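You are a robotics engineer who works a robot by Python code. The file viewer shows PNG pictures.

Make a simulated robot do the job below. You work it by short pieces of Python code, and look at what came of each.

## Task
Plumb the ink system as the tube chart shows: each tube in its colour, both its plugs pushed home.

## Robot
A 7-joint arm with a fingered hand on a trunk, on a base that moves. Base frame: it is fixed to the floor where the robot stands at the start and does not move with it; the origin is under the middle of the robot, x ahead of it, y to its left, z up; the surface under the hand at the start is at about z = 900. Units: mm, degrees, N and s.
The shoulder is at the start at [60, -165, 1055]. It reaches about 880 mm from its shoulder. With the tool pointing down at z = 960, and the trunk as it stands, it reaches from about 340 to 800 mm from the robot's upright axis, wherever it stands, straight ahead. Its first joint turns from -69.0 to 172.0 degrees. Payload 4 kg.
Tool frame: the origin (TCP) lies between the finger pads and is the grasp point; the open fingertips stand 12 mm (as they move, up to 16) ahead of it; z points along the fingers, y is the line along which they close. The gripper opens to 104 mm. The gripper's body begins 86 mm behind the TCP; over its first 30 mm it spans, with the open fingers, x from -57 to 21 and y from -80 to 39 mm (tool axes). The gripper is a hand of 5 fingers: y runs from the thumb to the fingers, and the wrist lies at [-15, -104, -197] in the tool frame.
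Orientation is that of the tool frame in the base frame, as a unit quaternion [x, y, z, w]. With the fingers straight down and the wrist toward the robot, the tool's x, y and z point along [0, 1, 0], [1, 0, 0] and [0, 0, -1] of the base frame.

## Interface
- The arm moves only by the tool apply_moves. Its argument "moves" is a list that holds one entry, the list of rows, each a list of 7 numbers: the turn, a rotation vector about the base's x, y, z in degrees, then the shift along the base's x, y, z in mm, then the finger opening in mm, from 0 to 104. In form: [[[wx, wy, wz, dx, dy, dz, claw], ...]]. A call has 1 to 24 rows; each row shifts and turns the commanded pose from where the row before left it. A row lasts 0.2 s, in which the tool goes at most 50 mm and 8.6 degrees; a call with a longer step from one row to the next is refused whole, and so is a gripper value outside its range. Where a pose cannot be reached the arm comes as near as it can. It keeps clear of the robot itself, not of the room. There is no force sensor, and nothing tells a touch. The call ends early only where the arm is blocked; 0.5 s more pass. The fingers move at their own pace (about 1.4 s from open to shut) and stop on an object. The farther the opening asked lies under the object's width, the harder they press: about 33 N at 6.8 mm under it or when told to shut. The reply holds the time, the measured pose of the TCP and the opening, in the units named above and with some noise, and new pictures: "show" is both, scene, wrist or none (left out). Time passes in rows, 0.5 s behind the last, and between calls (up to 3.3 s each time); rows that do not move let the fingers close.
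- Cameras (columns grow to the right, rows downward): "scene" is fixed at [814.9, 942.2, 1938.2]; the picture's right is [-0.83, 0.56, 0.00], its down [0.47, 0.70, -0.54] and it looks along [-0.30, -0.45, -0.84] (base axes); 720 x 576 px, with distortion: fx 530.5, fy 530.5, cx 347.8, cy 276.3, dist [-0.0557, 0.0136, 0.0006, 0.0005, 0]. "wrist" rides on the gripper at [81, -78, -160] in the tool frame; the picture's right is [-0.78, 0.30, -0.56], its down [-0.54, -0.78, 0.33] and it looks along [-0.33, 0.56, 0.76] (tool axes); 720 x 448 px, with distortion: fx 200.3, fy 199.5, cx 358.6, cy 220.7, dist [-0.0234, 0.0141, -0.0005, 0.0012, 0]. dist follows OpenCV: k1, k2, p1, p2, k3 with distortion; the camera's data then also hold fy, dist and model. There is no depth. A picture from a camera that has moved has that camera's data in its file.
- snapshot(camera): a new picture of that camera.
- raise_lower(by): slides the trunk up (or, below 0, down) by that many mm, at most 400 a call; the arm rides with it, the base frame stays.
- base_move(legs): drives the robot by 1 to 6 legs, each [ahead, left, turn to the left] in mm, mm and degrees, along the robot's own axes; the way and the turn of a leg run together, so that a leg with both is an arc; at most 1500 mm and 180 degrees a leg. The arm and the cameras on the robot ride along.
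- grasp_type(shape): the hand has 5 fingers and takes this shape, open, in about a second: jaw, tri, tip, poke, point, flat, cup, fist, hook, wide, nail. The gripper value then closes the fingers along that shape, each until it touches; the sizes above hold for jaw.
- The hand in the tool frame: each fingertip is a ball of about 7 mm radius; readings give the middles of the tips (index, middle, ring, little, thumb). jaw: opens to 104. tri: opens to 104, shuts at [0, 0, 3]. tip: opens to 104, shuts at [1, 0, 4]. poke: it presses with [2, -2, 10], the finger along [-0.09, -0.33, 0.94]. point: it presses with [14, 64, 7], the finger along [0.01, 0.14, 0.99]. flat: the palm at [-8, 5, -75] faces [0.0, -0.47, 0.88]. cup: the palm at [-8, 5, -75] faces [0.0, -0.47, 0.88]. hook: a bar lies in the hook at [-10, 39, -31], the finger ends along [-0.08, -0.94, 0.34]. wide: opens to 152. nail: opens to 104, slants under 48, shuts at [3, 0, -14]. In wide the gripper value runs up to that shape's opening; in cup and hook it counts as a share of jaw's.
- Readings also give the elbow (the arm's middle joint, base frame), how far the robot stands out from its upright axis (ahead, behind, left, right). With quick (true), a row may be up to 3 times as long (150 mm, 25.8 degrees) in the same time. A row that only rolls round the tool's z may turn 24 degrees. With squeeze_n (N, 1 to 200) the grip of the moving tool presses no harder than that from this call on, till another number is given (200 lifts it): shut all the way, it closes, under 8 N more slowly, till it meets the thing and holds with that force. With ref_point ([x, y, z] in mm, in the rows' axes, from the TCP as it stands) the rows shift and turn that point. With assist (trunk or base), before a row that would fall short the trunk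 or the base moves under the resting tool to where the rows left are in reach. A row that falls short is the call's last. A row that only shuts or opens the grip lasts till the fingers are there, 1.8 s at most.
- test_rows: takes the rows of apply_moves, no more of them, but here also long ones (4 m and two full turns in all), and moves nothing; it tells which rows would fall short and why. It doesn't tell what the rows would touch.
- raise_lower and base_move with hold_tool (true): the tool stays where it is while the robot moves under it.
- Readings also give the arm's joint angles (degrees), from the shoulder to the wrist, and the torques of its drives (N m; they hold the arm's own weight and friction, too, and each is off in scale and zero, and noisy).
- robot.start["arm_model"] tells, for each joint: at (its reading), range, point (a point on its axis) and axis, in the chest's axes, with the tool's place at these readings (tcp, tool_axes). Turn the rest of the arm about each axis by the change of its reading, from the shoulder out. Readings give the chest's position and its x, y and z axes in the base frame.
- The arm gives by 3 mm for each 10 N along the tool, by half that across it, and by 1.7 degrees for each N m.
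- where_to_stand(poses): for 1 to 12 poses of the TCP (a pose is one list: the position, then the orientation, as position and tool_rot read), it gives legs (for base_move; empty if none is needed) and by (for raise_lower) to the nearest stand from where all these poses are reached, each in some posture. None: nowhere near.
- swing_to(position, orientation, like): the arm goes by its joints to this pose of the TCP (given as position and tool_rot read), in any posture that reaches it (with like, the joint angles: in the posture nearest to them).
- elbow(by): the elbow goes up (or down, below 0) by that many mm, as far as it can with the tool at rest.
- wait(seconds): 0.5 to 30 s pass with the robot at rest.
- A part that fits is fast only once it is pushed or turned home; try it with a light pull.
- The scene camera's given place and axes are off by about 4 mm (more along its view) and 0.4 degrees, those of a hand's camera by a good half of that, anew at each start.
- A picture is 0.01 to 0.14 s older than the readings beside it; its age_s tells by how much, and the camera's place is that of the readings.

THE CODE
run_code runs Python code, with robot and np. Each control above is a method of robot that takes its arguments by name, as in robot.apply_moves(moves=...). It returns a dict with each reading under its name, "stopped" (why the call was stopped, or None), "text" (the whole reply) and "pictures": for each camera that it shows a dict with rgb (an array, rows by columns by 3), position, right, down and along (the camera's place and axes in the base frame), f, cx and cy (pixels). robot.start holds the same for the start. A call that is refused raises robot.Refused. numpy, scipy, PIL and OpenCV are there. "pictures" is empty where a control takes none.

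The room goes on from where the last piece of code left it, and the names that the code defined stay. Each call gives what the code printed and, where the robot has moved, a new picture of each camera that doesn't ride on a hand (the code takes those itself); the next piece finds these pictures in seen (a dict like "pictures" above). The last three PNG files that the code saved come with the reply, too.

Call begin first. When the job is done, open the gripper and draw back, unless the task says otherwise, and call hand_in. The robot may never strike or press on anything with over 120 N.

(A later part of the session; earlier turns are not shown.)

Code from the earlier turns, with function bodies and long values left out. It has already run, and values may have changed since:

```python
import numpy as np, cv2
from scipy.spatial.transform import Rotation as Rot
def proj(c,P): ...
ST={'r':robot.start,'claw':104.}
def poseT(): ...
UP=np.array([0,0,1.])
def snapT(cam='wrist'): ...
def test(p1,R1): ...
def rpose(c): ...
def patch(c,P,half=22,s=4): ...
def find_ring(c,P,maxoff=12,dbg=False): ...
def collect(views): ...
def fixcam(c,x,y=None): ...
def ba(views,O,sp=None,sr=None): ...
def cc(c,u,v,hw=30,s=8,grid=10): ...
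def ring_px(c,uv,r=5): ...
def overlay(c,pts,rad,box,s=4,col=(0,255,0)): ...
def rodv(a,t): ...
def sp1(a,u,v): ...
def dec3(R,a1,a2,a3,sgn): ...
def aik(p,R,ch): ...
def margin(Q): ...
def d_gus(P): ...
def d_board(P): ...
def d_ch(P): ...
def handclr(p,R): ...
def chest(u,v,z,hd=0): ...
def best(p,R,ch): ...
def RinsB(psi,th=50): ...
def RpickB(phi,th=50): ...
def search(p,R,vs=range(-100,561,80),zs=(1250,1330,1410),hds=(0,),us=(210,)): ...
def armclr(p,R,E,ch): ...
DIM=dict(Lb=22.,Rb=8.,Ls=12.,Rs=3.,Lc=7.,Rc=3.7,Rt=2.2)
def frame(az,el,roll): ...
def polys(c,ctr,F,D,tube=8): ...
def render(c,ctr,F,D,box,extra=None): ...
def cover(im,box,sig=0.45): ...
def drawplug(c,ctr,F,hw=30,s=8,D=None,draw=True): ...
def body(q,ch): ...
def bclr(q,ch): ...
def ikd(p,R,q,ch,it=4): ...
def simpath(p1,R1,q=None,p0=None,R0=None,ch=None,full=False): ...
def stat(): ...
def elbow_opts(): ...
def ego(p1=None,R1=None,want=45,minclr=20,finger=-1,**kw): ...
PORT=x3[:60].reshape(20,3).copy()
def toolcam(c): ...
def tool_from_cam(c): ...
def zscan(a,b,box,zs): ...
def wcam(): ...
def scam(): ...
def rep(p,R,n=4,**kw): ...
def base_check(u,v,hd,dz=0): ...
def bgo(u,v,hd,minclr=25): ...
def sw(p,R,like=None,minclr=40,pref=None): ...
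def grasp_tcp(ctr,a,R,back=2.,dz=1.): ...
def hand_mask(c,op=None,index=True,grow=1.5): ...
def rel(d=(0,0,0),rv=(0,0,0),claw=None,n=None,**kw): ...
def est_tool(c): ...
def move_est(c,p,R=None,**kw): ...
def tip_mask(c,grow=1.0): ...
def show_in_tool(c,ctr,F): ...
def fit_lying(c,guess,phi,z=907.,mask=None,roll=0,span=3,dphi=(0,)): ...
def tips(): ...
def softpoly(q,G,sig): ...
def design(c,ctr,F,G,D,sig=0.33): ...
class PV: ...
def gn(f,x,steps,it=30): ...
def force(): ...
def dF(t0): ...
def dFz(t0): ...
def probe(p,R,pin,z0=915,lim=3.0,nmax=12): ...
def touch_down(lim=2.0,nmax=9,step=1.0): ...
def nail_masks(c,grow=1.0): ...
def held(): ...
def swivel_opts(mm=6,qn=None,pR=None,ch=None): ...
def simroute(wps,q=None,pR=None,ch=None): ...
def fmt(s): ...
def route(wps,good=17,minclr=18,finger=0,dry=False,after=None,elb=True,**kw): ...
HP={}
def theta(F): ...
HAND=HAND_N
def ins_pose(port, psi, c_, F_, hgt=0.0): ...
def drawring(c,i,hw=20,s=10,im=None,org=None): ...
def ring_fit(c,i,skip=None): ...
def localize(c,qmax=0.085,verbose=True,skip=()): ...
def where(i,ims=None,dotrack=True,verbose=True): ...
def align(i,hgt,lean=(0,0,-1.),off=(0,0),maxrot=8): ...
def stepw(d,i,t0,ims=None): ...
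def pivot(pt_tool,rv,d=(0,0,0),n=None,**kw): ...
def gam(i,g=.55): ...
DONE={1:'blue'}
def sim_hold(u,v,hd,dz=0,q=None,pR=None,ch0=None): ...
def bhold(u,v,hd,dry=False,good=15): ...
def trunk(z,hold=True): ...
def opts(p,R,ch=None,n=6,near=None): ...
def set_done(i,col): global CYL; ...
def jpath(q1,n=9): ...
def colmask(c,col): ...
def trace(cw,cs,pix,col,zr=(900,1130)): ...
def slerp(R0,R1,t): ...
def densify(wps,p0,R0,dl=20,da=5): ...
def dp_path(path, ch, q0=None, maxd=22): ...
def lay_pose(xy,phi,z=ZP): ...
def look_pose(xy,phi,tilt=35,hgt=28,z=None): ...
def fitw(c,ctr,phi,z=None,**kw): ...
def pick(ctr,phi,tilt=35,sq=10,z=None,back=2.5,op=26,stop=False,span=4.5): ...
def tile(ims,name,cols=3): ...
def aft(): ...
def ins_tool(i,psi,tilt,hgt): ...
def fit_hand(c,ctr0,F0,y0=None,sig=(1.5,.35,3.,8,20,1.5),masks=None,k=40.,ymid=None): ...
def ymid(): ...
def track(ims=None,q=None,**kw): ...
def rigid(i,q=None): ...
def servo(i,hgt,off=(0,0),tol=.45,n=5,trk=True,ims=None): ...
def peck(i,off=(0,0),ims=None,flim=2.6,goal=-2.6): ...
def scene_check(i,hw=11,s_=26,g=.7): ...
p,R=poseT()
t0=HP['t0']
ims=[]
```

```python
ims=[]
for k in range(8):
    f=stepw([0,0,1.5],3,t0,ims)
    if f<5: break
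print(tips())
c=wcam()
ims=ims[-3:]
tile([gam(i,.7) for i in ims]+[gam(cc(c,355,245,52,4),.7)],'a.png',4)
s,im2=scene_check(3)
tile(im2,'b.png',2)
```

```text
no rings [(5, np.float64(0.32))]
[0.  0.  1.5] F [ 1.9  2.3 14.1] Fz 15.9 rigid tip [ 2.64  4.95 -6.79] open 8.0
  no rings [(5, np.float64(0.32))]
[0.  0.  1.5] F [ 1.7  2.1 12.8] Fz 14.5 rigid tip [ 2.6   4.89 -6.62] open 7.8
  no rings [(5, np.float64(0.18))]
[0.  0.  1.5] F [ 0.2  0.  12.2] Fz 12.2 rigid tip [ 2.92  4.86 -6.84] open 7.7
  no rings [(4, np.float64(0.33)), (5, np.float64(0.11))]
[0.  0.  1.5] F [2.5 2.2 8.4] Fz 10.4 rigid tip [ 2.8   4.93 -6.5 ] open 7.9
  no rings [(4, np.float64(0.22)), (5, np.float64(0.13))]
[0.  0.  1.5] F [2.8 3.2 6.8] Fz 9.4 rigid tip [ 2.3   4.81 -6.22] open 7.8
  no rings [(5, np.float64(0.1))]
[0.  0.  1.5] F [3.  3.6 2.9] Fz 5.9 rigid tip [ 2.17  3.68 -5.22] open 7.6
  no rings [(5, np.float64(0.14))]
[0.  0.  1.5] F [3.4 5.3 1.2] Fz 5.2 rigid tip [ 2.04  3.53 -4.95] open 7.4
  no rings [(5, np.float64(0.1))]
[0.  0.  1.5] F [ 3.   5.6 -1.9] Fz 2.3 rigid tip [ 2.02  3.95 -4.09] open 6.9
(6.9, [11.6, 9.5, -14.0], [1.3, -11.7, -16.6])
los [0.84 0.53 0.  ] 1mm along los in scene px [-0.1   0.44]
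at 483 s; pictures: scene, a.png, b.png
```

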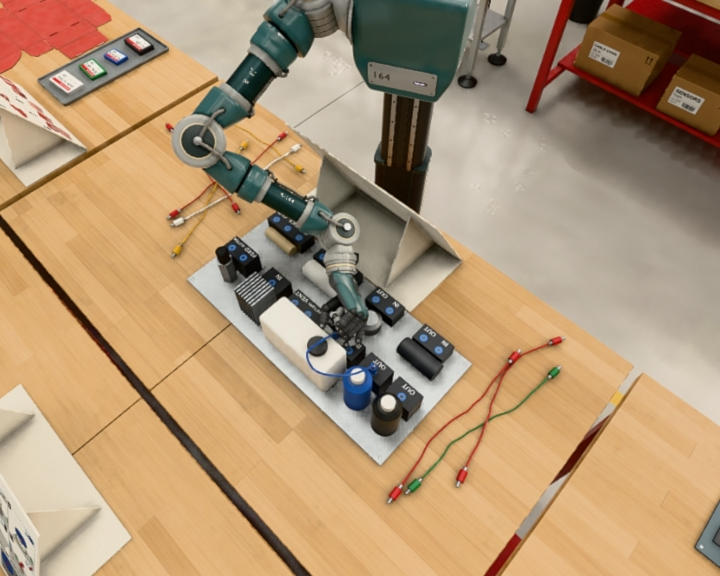

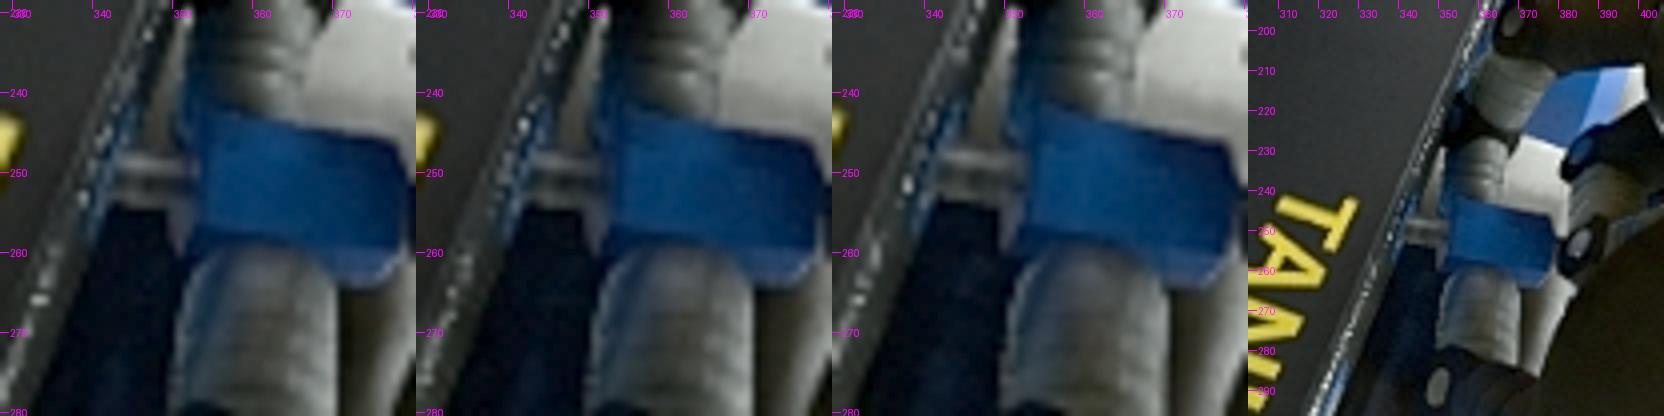

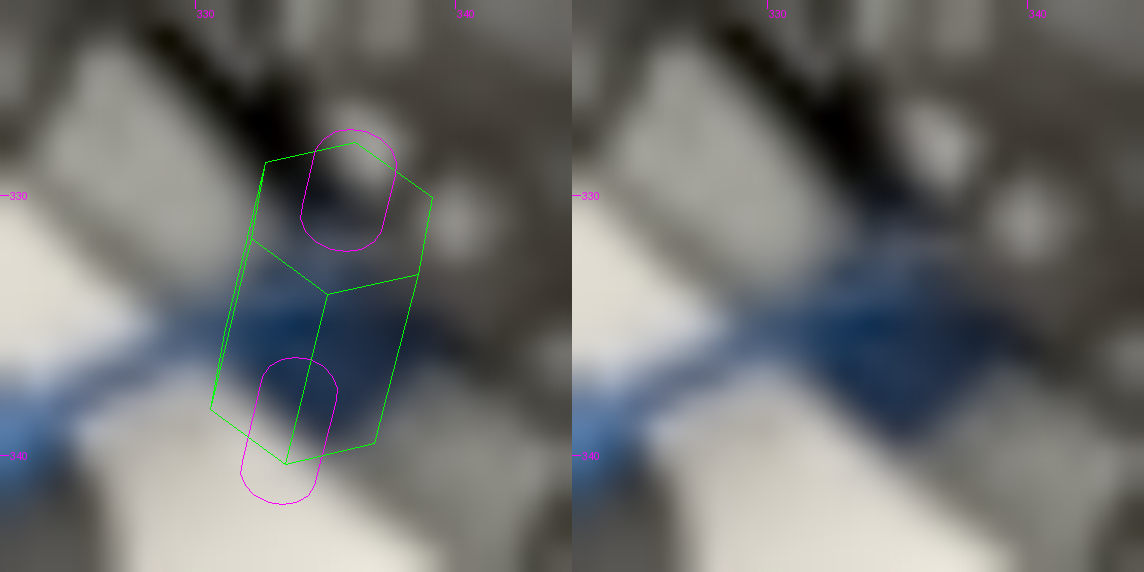

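```python
def sock_pose(i,F0,x):
    # x: lean_u, lean_v (top displaced toward +u,+v, deg), roll, depth
    a=-np.array([np.tan(np.radians(x[0])),np.tan(np.radians(x[1])),1]); a/=np.linalg.norm(a)
    a0=F0[:,0]; ax=np.cross(a0,a); Rr=Rot.from_rotvec(ax/ max(np.linalg.norm(ax),1e-9)*np.arcsin(min(np.linalg.norm(ax),1))).as_matrix()
    F=Rot.from_rotvec(a*x[2],degrees=True).as_matrix()@Rr@F0
    return PORT[i]-1.0*UP+a*(x[3]-1.0)-22*a,F
def lean_fit(i,q=None,inits=((0,0),(10,10),(-10,0),(5,15),(10,0)),depth=3,verbose=True):
    q=q or wcam(); ql=localize(q,verbose=False,skip=tuple(DONE)); p,R=tool_from_cam(ql); F0=R@HP['F']; m,mi=nail_masks(q)
    H,W=m.shape; yy,xx=np.mgrid[0:H,0:W]
    o=proj(ql,PORT[i]+UP*2.5); n=proj(ql,PORT[i]+UP*12)-o; n/=np.linalg.norm(n); m=m|(((xx-o[0])*n[0]+(yy-o[1])*n[1])<0)
    los=PORT[i]-ql['position']; los[2]=0; los/=np.linalg.norm(los); pe=np.cross(UP,los)
    out=[]
    for l in inits:
        x=np.array([l[0],l[1],0,depth,0.])
        ps=lambda x:(lambda c,F:(c+pe*x[4],F))(*sock_pose(i,F0,x))
        for band in (4,2):
            pv=PV(ql,*ps(x),mask=m,band=band,bgm=mi); x,r=gn(lambda x:np.r_[pv.res(*ps(x)),x[4]*30,x[2]*2],x,[2,2,2,.4,.4])
        out.append((r[:-2].std(),x,ps(x)))
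        if verbose: print(l,x,round(r[:-2].std(),1))
    out.sort(key=lambda t:t[0]); return ql,out
ql,out=lean_fit(3)
s,_=scene_check(3)
ims=[]
for o in out[:3]: ims+= [gam(drawplug(ql,*o[2]),.7),drawplug(s,*o[2],hw=11,s=22)]
tile(ims,'a.png',4)
```

```text
no rings [(5, np.float64(0.09))]
(0, 0) [ 23.27  12.67 -12.11   2.26   0.48] 6.9
(10, 10) [20.26 14.64 -8.85  1.82  0.1 ] 7.2
(-10, 0) [12.07 12.96  4.53  2.6  -0.07] 7.4
(5, 15) [11.82 17.69 23.09  1.26  1.01] 8.4
(10, 0) [ 23.47  13.07 -12.06   2.23   0.43] 6.6
los [0.84 0.53 0.  ] 1mm along los in scene px [-0.1   0.44]
at 483 s; pictures: a.png
```

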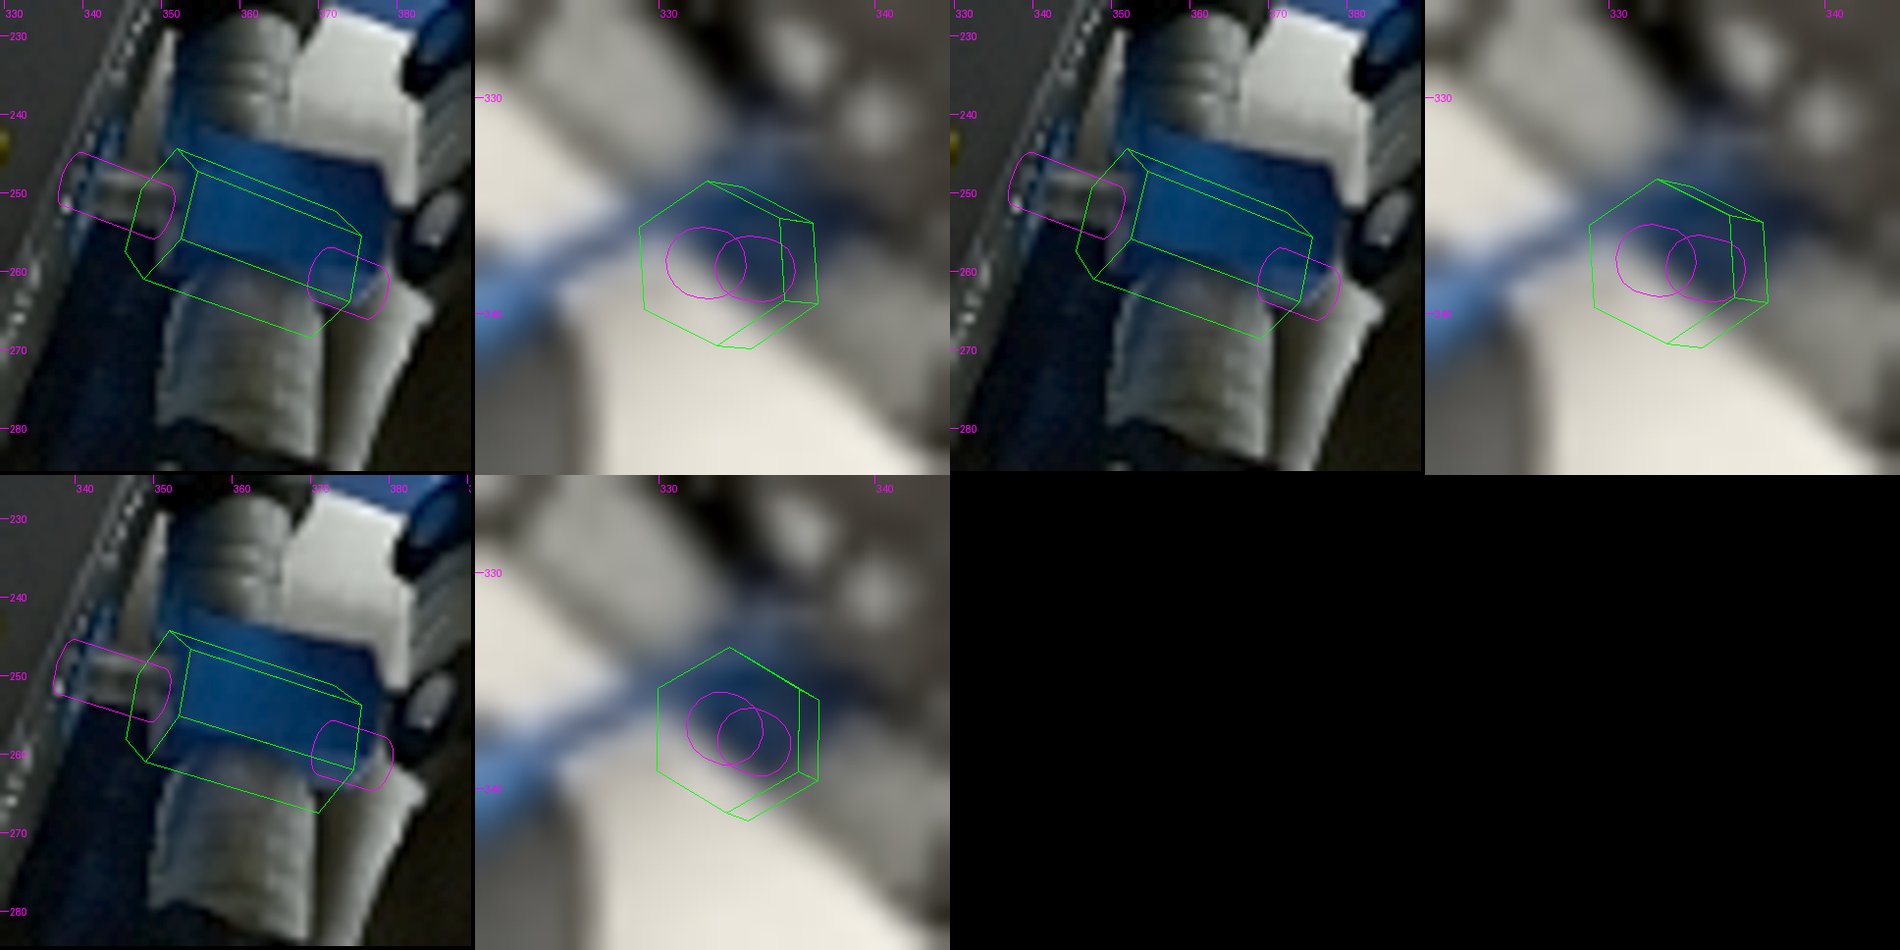

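```python
p,R=tool_from_cam(ql); F0=R@HP['F']
ims=[]
los=np.array([.84,.54,0]); pe=np.cross(UP,los)
for x,sh in (([0,0,0,2],0),([4,15,0,2],0.5),([9,18,-10,2],.5),([12,22,10,2],0.5)):
    c_,F_=sock_pose(3,F0,x); c_=c_+pe*sh
    ims+=[gam(drawplug(ql,c_,F_),.7),drawplug(s,c_,F_,hw=11,s=22)]
tile(ims,'a.png',4)
print(np.round(HAND,1))
tile([gam(cc(ql,360,245,110,4),.7)],'b.png',1)
```

```text
[[   2.5   13.   -13.5    7. ]
 [   3.   -14.   -15.     7.3]
 [   2.    33.   -20.     8. ]
 [   3.    48.   -40.     9. ]
 [   4.    34.   -62.    13. ]
 [ -12.    33.   -35.     9. ]
 [ -10.    10.   -32.     8. ]
 [ -28.    28.   -42.     9. ]
 [ -43.    24.   -50.     8. ]
 [ -40.     4.   -50.     7. ]
 [ -43.    22.   -74.    12. ]
 [ -20.    28.   -70.    14. ]
 [   3.   -36.   -22.     9. ]
 [   0.   -36.   -48.    10. ]
 [   0.   -34.   -60.    15. ]
 [  -3.   -38.   -85.    21. ]
 [ -15.     0.   -90.    30. ]
 [ -15.   -25.  -110.    34. ]
 [ -15.   -55.  -135.    36. ]
 [ -15.   -80.  -165.    36. ]
 [ -15.  -104.  -197.    50. ]
 [  81.   -78.  -160.    10. ]
 [  86.   -87.  -172.    19. ]
 [  45.   -80.  -165.    10. ]]
at 483 s; pictures: a.png, b.png
```

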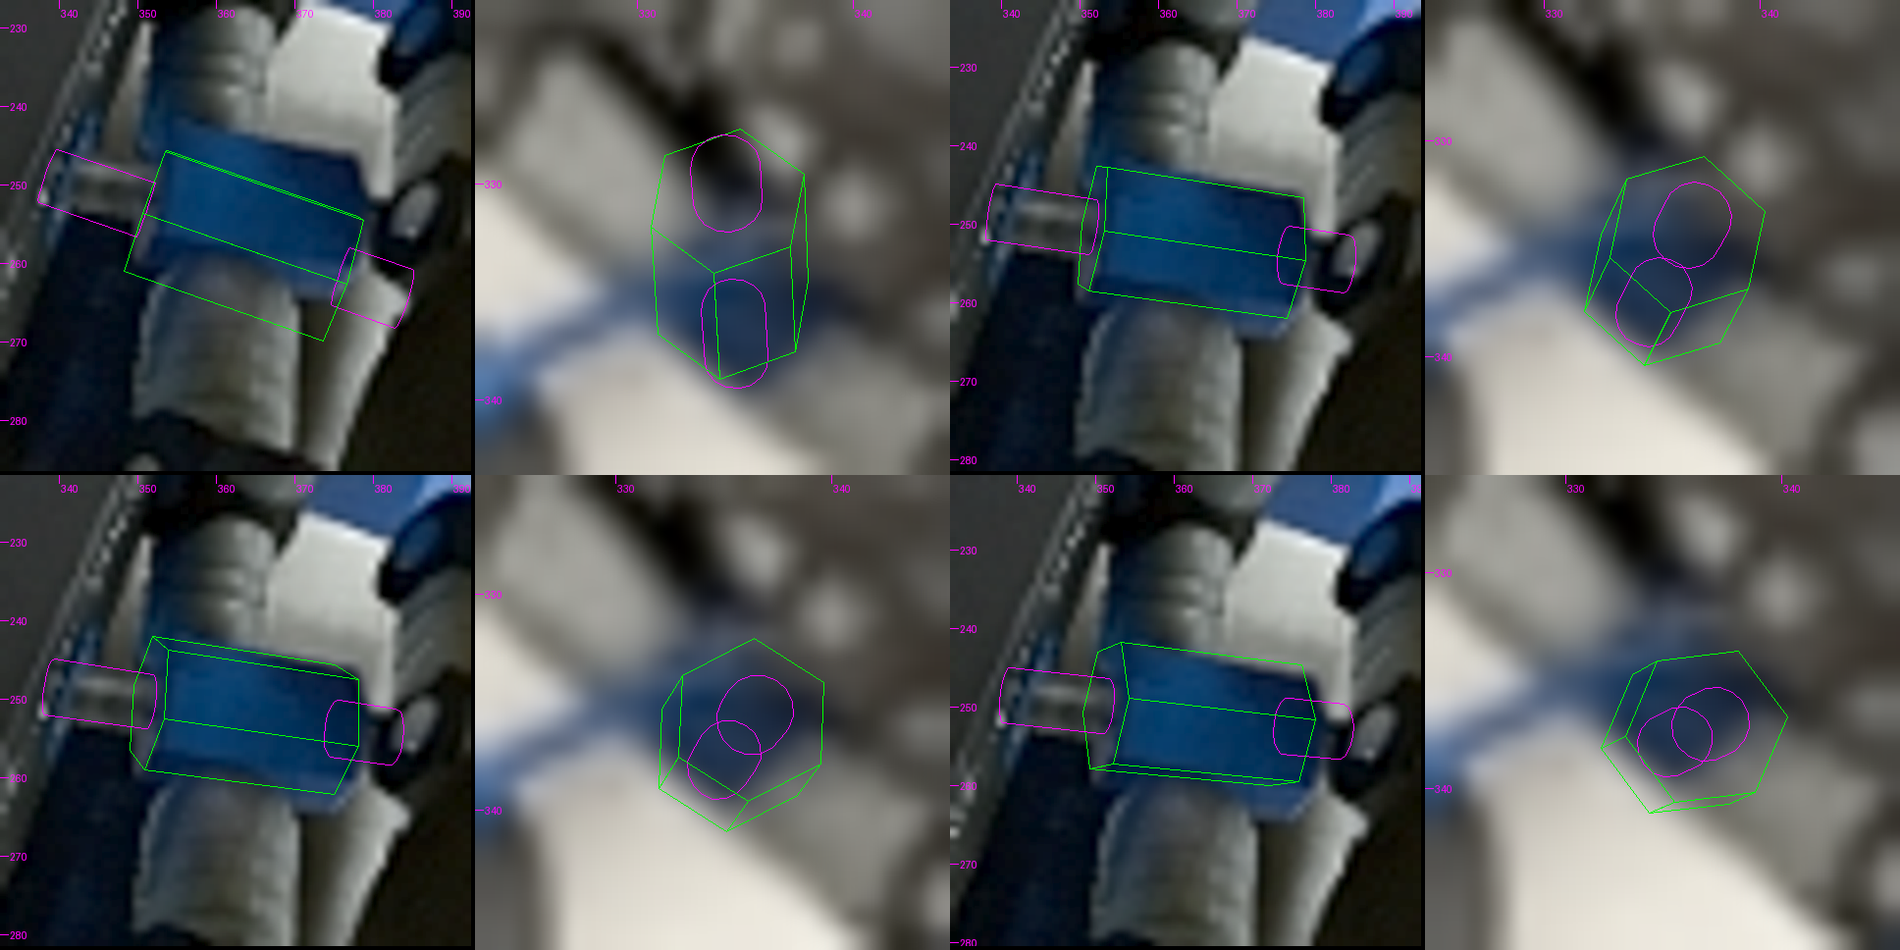

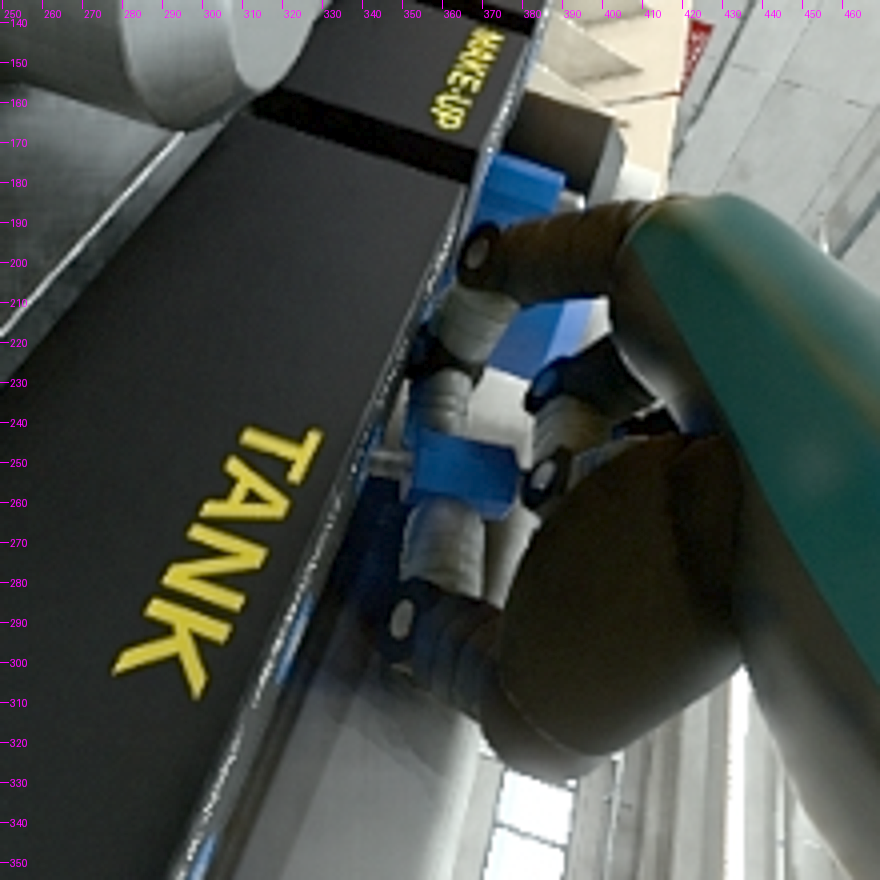

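```python
ims=[]
rel(claw=0,squeeze_n=10,n=2); print(tips())
ims.append(cc(wcam(),355,255,26,8))
for k in range(3):
    stepw([-.5,-1.5,0],3,t0,ims); print(tips())
tile([gam(i,.7) for i in ims],'a.png',4)
```

```text
(7.5, [2.4, 10.4, -12.9], [2.2, -12.9, -15.3])
  no rings [(4, np.float64(0.25)), (5, np.float64(0.09))]
[-0.5 -1.5  0. ] F [ 1.9  2.6 -1.8] Fz 0.2 rigid tip [ 0.96  1.88 -4.92] open 8.2
(8.2, [3.1, 9.8, -12.6], [1.0, -11.6, -15.8])
  no rings [(4, np.float64(0.19)), (5, np.float64(0.09))]
[-0.5 -1.5  0. ] F [ 1.1  1.9 -0.7] Fz 0.8 rigid tip [ 1.65 -0.22 -3.89] open 7.9
(7.9, [4.0, 10.9, -12.8], [1.6, -13.2, -15.8])
  no rings [(4, np.float64(0.21)), (5, np.float64(0.11))]
[-0.5 -1.5  0. ] F [ 3.5  3.  -0.3] Fz 2.4 rigid tip [ 1.16 -2.26 -4.67] open 7.9
(7.9, [4.0, 10.9, -12.8], [1.6, -13.2, -15.8])
at 486 s; pictures: scene, a.png
```

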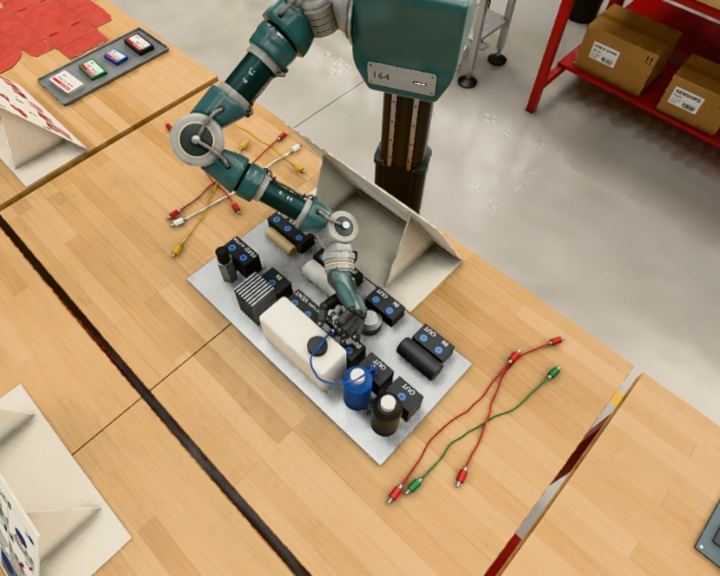

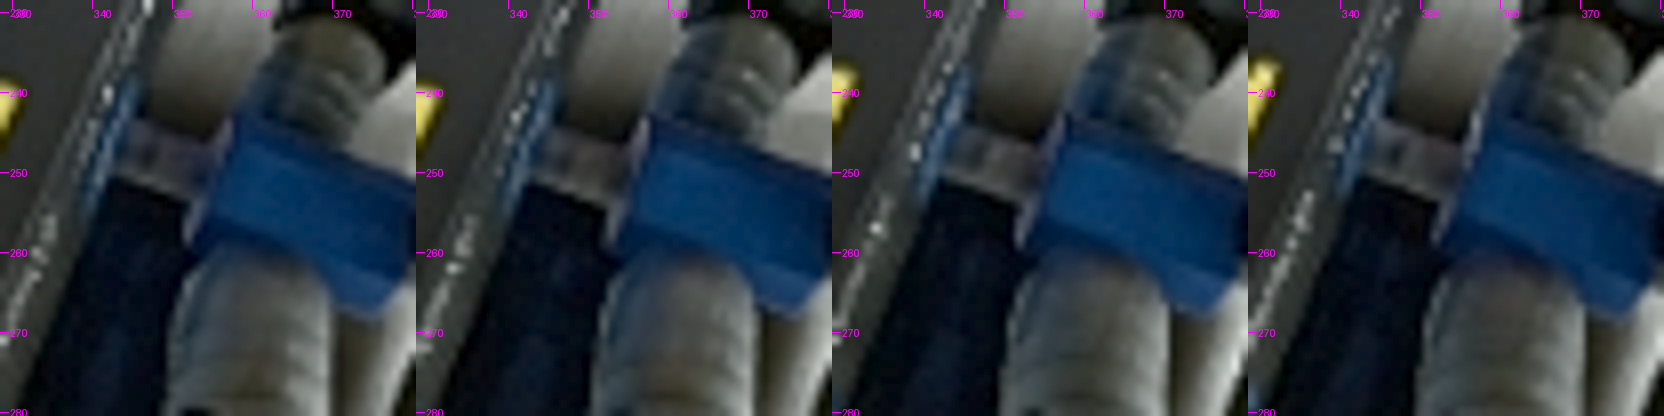

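```python
rel([0,1,4]); rel()
q=wcam(); ims=[]
ym=ymid()
for y0 in ([-2,-.67,-5.75,2,10,0],[-3,-.67,-5.75,2,14,0],[-2,-.67,-5.75,2,5,0]):
    c_,F_,y,rs=fit_hand(q,HP['c0'],HP['F0'],np.array(y0,float),ymid=ym,sig=(4,.35,3.,8,20,1.5)); print(c_,y,theta(F_),c_+22*F_[:,0],rs)
    ims.append(gam(drawplug(toolcam(q),c_,F_),.7))
ims.append(gam(drawplug(toolcam(q),c_,F_,draw=False),.7))
tile(ims,'a.png',4); print(tips())
```

```text
[  2.37  -1.52 -18.04] [-2.5  -1.14 -5.98  2.27  4.75  0.42] 63.46356617155061 [22.05 -1.87 -8.22] 8.81718215239641
[  1.93  -1.53 -17.08] [-2.38 -1.15 -4.93  2.29  7.54  0.79] 66.24038387816802 [22.07 -1.73 -8.22] 7.9216493987077685
[  1.97  -1.54 -16.9 ] [-2.26 -1.15 -4.79 -4.15  7.7   0.59] 66.43776813728351 [22.13 -1.82 -8.11] 8.988016281806534
(8.4, [4.3, 10.5, -13.1], [1.6, -13.2, -15.8])
at 487 s; pictures: scene, a.png
```

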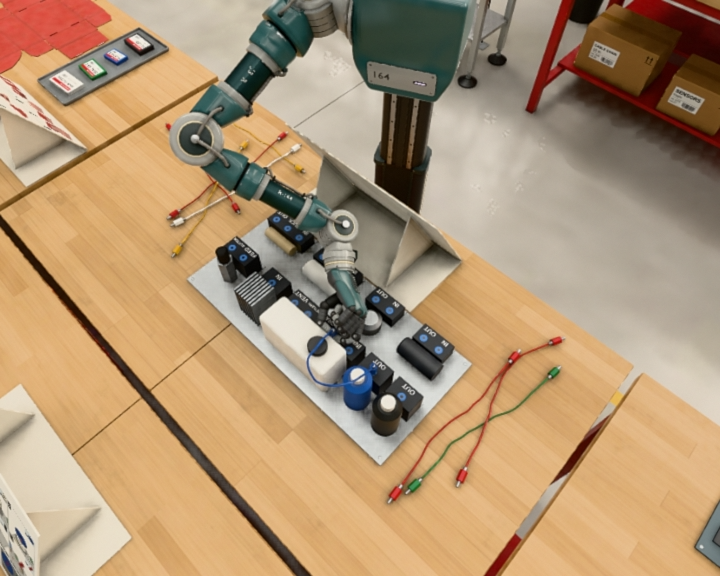

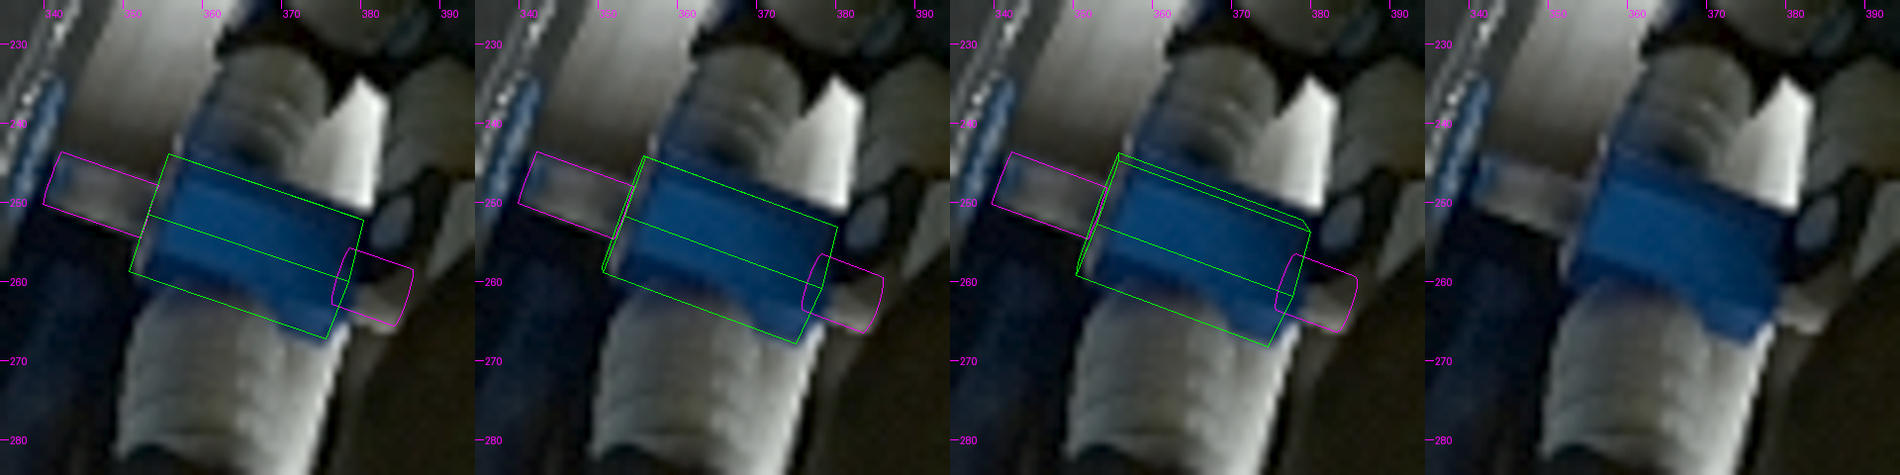

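```python
def rollF(F,deg): return Rot.from_rotvec(F[:,0]*deg,degrees=True).as_matrix()@F
ims=[]
for rl,p0 in ((30,5),(30,12),(30,18)):
    c_,F_,y,rs=fit_hand(q,HP['c0'],rollF(HP['F0'],rl),np.array([-3,-1,-4.9,0,p0,0.]),ymid=ym,sig=(4,.35,3.,8,20,1.5)); print(c_,y,theta(F_),c_+22*F_[:,0],rs)
    ims.append(gam(drawplug(toolcam(q),c_,F_,hw=26,s=9),.7))
ims.append(gam(drawplug(toolcam(q),c_,F_,draw=False,hw=26,s=9),.7))
tile(ims,'a.png',4)
print(DIM)
```

```text
[  2.28  -1.52 -18.01] [-2.57 -1.15 -5.91  7.29  5.95  0.01] 64.6716086421792 [22.16 -2.03 -8.61] 9.397044658234963
[  2.19  -1.53 -17.82] [-2.54 -1.15 -5.69  7.55  6.29  0.05] 65.01170555607612 [22.13 -2.02 -8.53] 9.513852226652157
[  2.2   -1.53 -17.78] [-2.52 -1.15 -5.67  7.61  6.28  0.07] 64.99924120576478 [22.14 -2.01 -8.49] 9.515138215797213
{'Lb': 21.8, 'Rb': 7.55, 'Ls': 11.1, 'Rs': 3, 'Lc': 7, 'Rc': 3.2, 'Rt': 2.1}
at 487 s; pictures: a.png
```

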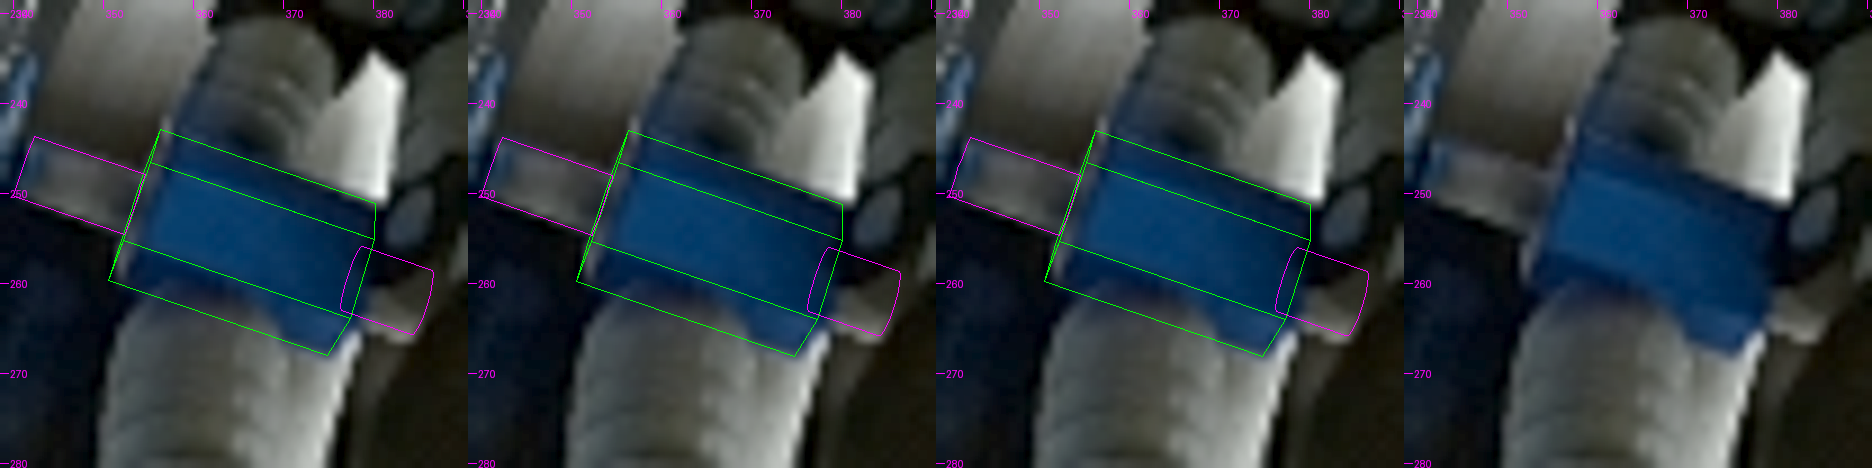

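```python
HP['F0']=rollF(HP['F0'],30); HP['c0']=np.array([2.0,-1.5,-17.3]); 
Ry=Rot.from_rotvec([0,7,0],degrees=True).as_matrix(); HP['F0']=Ry@HP['F0']; print(theta(HP['F0'])); HP['y']=None
ims=[]; track(ims)
for psi,tl in ((7,63),(3,60),(0,60)):
    p,R=ins_tool(3,psi,tl,-11); b,c=handclr(p,R); print(psi,tl,b.round()); route([ins_tool(3,psi,tl,4),(p,R)],dry=True,elb=False)
```

```text
65.71986317822909
  hand c [  2.28  -1.59 -17.96] y [ 7.29 -0.6   0.06] theta 65.1 tip [22.23 -2.09 -8.71] res 9.4 open 8.4 ym -1.6
7 63 [-1. -1.  2.  9. 18. 18. 14. 18. 29. 27. 48. 39.  1. 14. 15. 29. 33. 44. 62. 78. 79. 16.  8. 51.]
0 q[  61.   27. -117.  102.  -29.  -63.   41.] clr 16 fing -1 marg 30 j6 63 err 0.0 score 8.2
3 60 [-1. -1.  2. 10. 18. 13. 11. 14. 26. 25. 44. 37.  1. 15. 17. 31. 34. 46. 65. 84. 86. 25. 18. 59.]
0 q[  61.   27. -116.  102.  -24.  -65.   40.] clr 26 fing -1 marg 31 j6 65 err 0.0 score 12.6
0 60 [-1. -1.  2. 10. 17. 11. 11. 12. 25. 25. 43. 36.  1. 15. 17. 32. 34. 47. 67. 84. 86. 25. 19. 59.]
0 q[  60.   26. -115.  102.  -23.  -68.   40.] clr 27 fing -1 marg 32 j6 68 err 0.0 score 13.0
at 487 s; pictures: none, as the robot has not moved
```

```python
ims=[]
p,R=ins_tool(3,2,61,6); move_est(wcam(),p,R); rel()
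where(3,ims)
servo(3,2.2,(0,0),ims=ims)
ims.append(gam(cc(HP['ql'],352,254,28,8),.6))
tile(ims,'a.png',4)
```

```text
hand c [  1.97  -1.59 -18.19] y [ 7.33 -0.4   0.22] theta 65.3 tip [21.95 -2.01 -9.  ] res 8.7 open 8.4 ym -1.6
  rings [4, 5] corr [-0.27  0.51  0.51 -0.   -0.    0.02] rms 0.73
  tip-port [ 1.25 -0.47  6.57] axis [-0.07 -0.03 -1.  ]
  hand c [  2.06  -1.59 -18.28] y [ 7.11 -0.4   0.07] theta 65.3 tip [22.05 -2.07 -9.1 ] res 8.9 open 8.4 ym -1.6
   servo [ 1.13 -0.54  6.53]
   servo [-0.71 -0.18  2.25]
  hand c [  0.84  -1.59 -15.79] y [ 7.96 10.81 -0.03] theta 76.5 tip [ 22.23  -2.1  -10.67] res 8.0 open 8.4 ym -1.6
   servo [-1.62  0.26  3.09]
   servo [-1.16  0.46  2.76]
   servo [-0.32 -0.04  1.71]
at 491 s; pictures: scene, a.png
```

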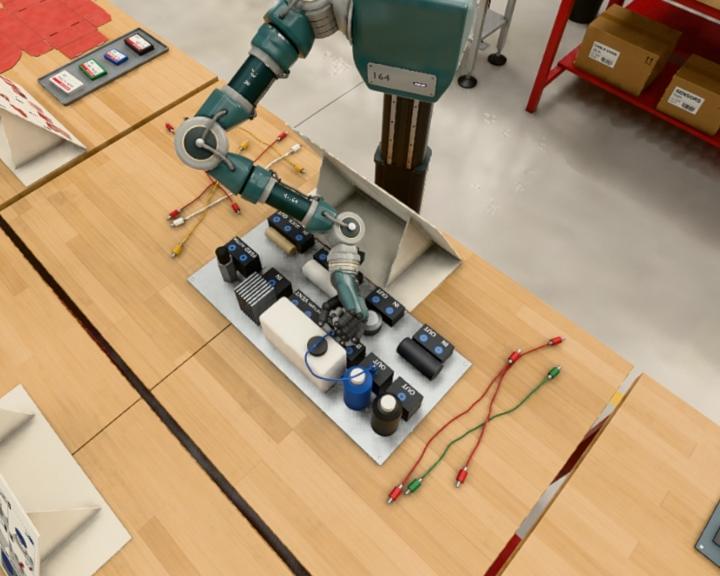

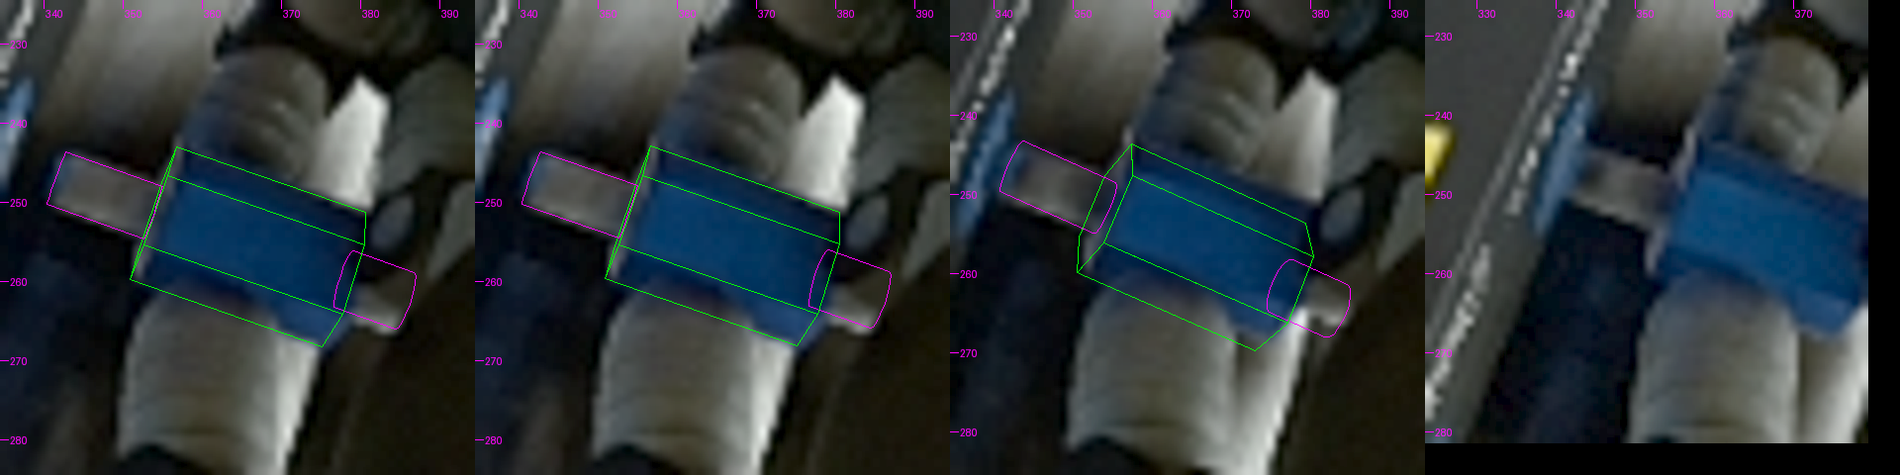

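```python
ims=[]
HP['c']=np.array([2.0,-1.59,-18.2]); HP['F']=Rot.from_rotvec([0,-11,0],degrees=True).as_matrix()@HP['F']; HP['tip']=np.array([21.8,-2.05,-9.1]); print(theta(HP['F']))
HP['y']=None
servo(3,2.0,(0,0),trk=False)
ims.append(gam(cc(HP['ql'],352,254,28,8),.6))
d,f=peck(3,(0,0),ims)
tile(ims,'a.png',4)
```

```text
65.53524083661675
   servo [1.25 0.07 1.33]
   servo [ 1.21 -0.24  1.69]
   servo [0.89 0.08 1.76]
   servo [0.87 0.02 1.63]
   servo [-1.24 -0.54  2.31]
   peck [-1.4   0.59  0.81] Fz -0.6
   peck [-1.08  0.46  0.57] Fz -0.7
   peck [-0.59  0.23  0.48] Fz 0.2
  no rings [(4, np.float64(0.1)), (5, np.float64(0.1))]
   peck [-0.75 -0.12 -1.48] Fz 3.0
at 496 s; pictures: scene, a.png
```

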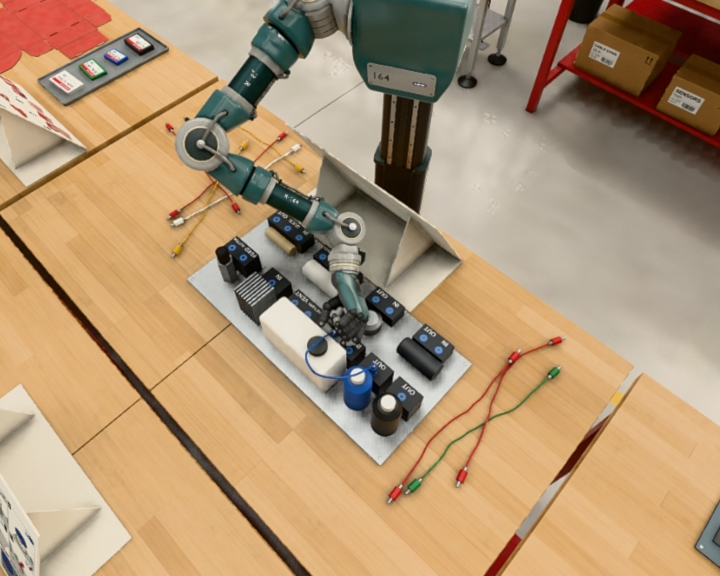

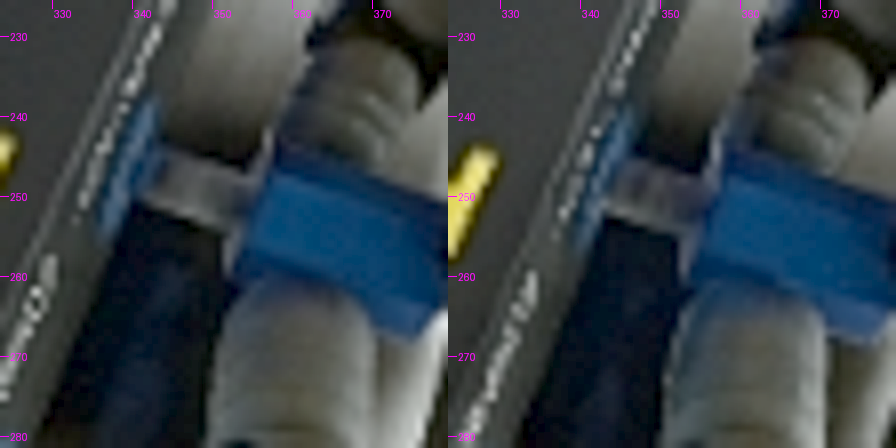

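```python
ims=[]; t0=HP['t0']
for k in range(3):
    f=stepw([0,-.2,-.8],3,t0,ims); print(tips())
    if f>6: break
tile([gam(i,.6) for i in ims],'a.png',4)
```

```text
no rings [(4, np.float64(0.14)), (5, np.float64(0.1))]
[ 0.  -0.2 -0.8] F [-0.2  0.5  2.5] Fz 2.7 rigid tip [-0.81  0.31 -1.97] open 7.3
(7.3, [3.1, 11.5, -12.9], [-0.2, -12.7, -16.0])
[ 0.  -0.2 -0.8] F [0.8 1.5 2.5] Fz 3.6 rigid tip [-0.97  0.2  -2.93] open 7.7
(7.7, [2.8, 9.7, -12.5], [-0.2, -12.7, -16.0])
  no rings [(5, np.float64(0.09))]
[ 0.  -0.2 -0.8] F [1.  3.4 1.9] Fz 4.2 rigid tip [-0.55  0.28 -2.89] open 7.7
(7.7, [3.8, 10.2, -13.0], [-0.1, -11.2, -15.7])
at 498 s; pictures: scene, a.png
```

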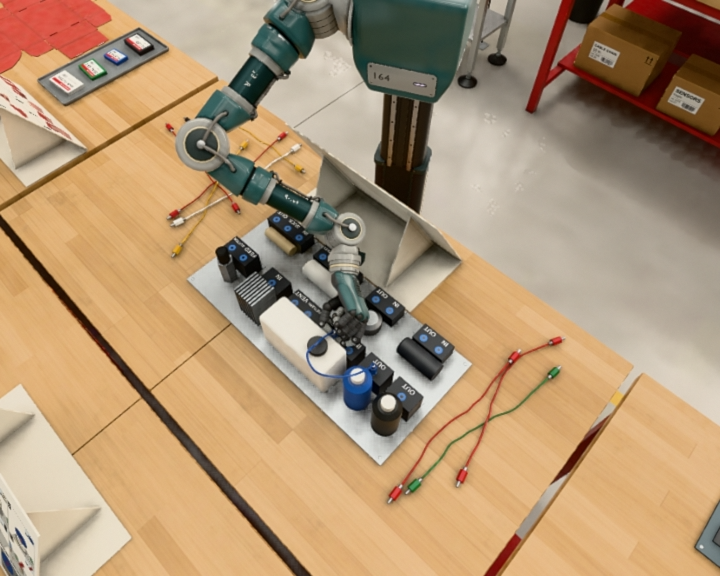

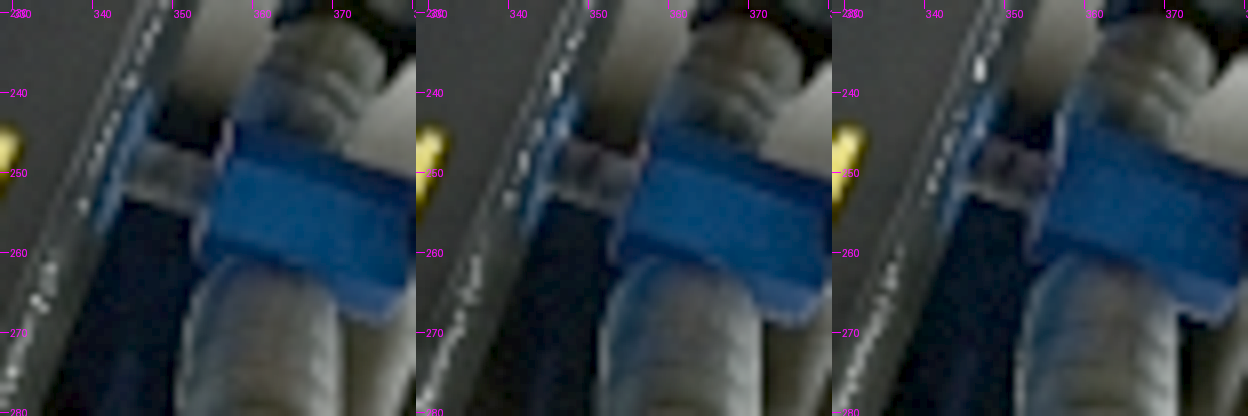

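```python
def stepc(i,t0,dz,ims=None,g=.6,off=(0,0),bias=(0,0)):
    p,R=HP['p'],HP['R']; e=(p+R@(HP['c']+2*HP['F'][:,0])-PORT[i])[:2]-off
    m=np.clip(-g*e,-.8,.8)+np.array(bias)*-dz
    rel([m[0],m[1],dz]); q=wcam(); d=rigid(i,q); p,R=HP['p'],HP['R']; e=(p+R@(HP['c']+2*HP['F'][:,0])-PORT[i])[:2]; f=dFz(t0); ft=np.array(ST['r']['fingertips'])
    print('  step',m.round(1),dz,'Fz',round(f,1),'depth',round(d[2],1),'pinch off',e.round(1),'op',ST['r']['opening'],'ix',ft[0,0],'th',ft[4,0])
    if ims is not None: ims.append(gam(cc(q,360,255,26,8),.6))
    return f,d[2]
_loc=localize
def localize(c,qmax=0.085,verbose=True,skip=()):
    import io,contextlib
    if verbose: return _loc(c,qmax,verbose,skip)
    with contextlib.redirect_stdout(io.StringIO()): return _loc(c,qmax,verbose,skip)
ims=[]
rel(claw=0,squeeze_n=12,n=2); rigid(3)
for k in range(8):
    f,d=stepc(3,t0,-1,ims)
    if f>13.5 or ST['r']['fingertips'][0][0]>7: break
tile(ims,'a.png',4)
```

```text
step [-0.5 -0.8] -1 Fz 7.0 depth -3.3 pinch off [0.4 1.8] op 7.2 ix 4.9 th -0.6
  step [-0.2 -0.8] -1 Fz 8.8 depth -3.6 pinch off [1.2 1.8] op 7.4 ix 5.5 th -0.6
  step [-0.7 -0.8] -1 Fz 10.3 depth -4.4 pinch off [-0.2  1. ] op 7.2 ix 5.5 th -0.6
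  step [ 0.1 -0.6] -1 Fz 10.2 depth -5.8 pinch off [-0.7 -0.4] op 7.2 ix 5.5 th -0.6
  step [0.4 0.2] -1 Fz 12.9 depth -6.2 pinch off [0.5 1.6] op 7.2 ix 5.5 th -0.6
  step [-0.3 -0.8] -1 Fz 12.9 depth -6.3 pinch off [0.3 1.5] op 7.2 ix 5.5 th -0.6
  step [-0.2 -0.8] -1 Fz 10.7 depth -7.2 pinch off [-0.7 -0.6] op 7.2 ix 3.6 th -1.1
  step [0.4 0.3] -1 Fz 13.4 depth -6.6 pinch off [ 0.1 -1.4] op 7.6 ix 3.6 th -1.1
at 503 s; pictures: scene, a.png
```

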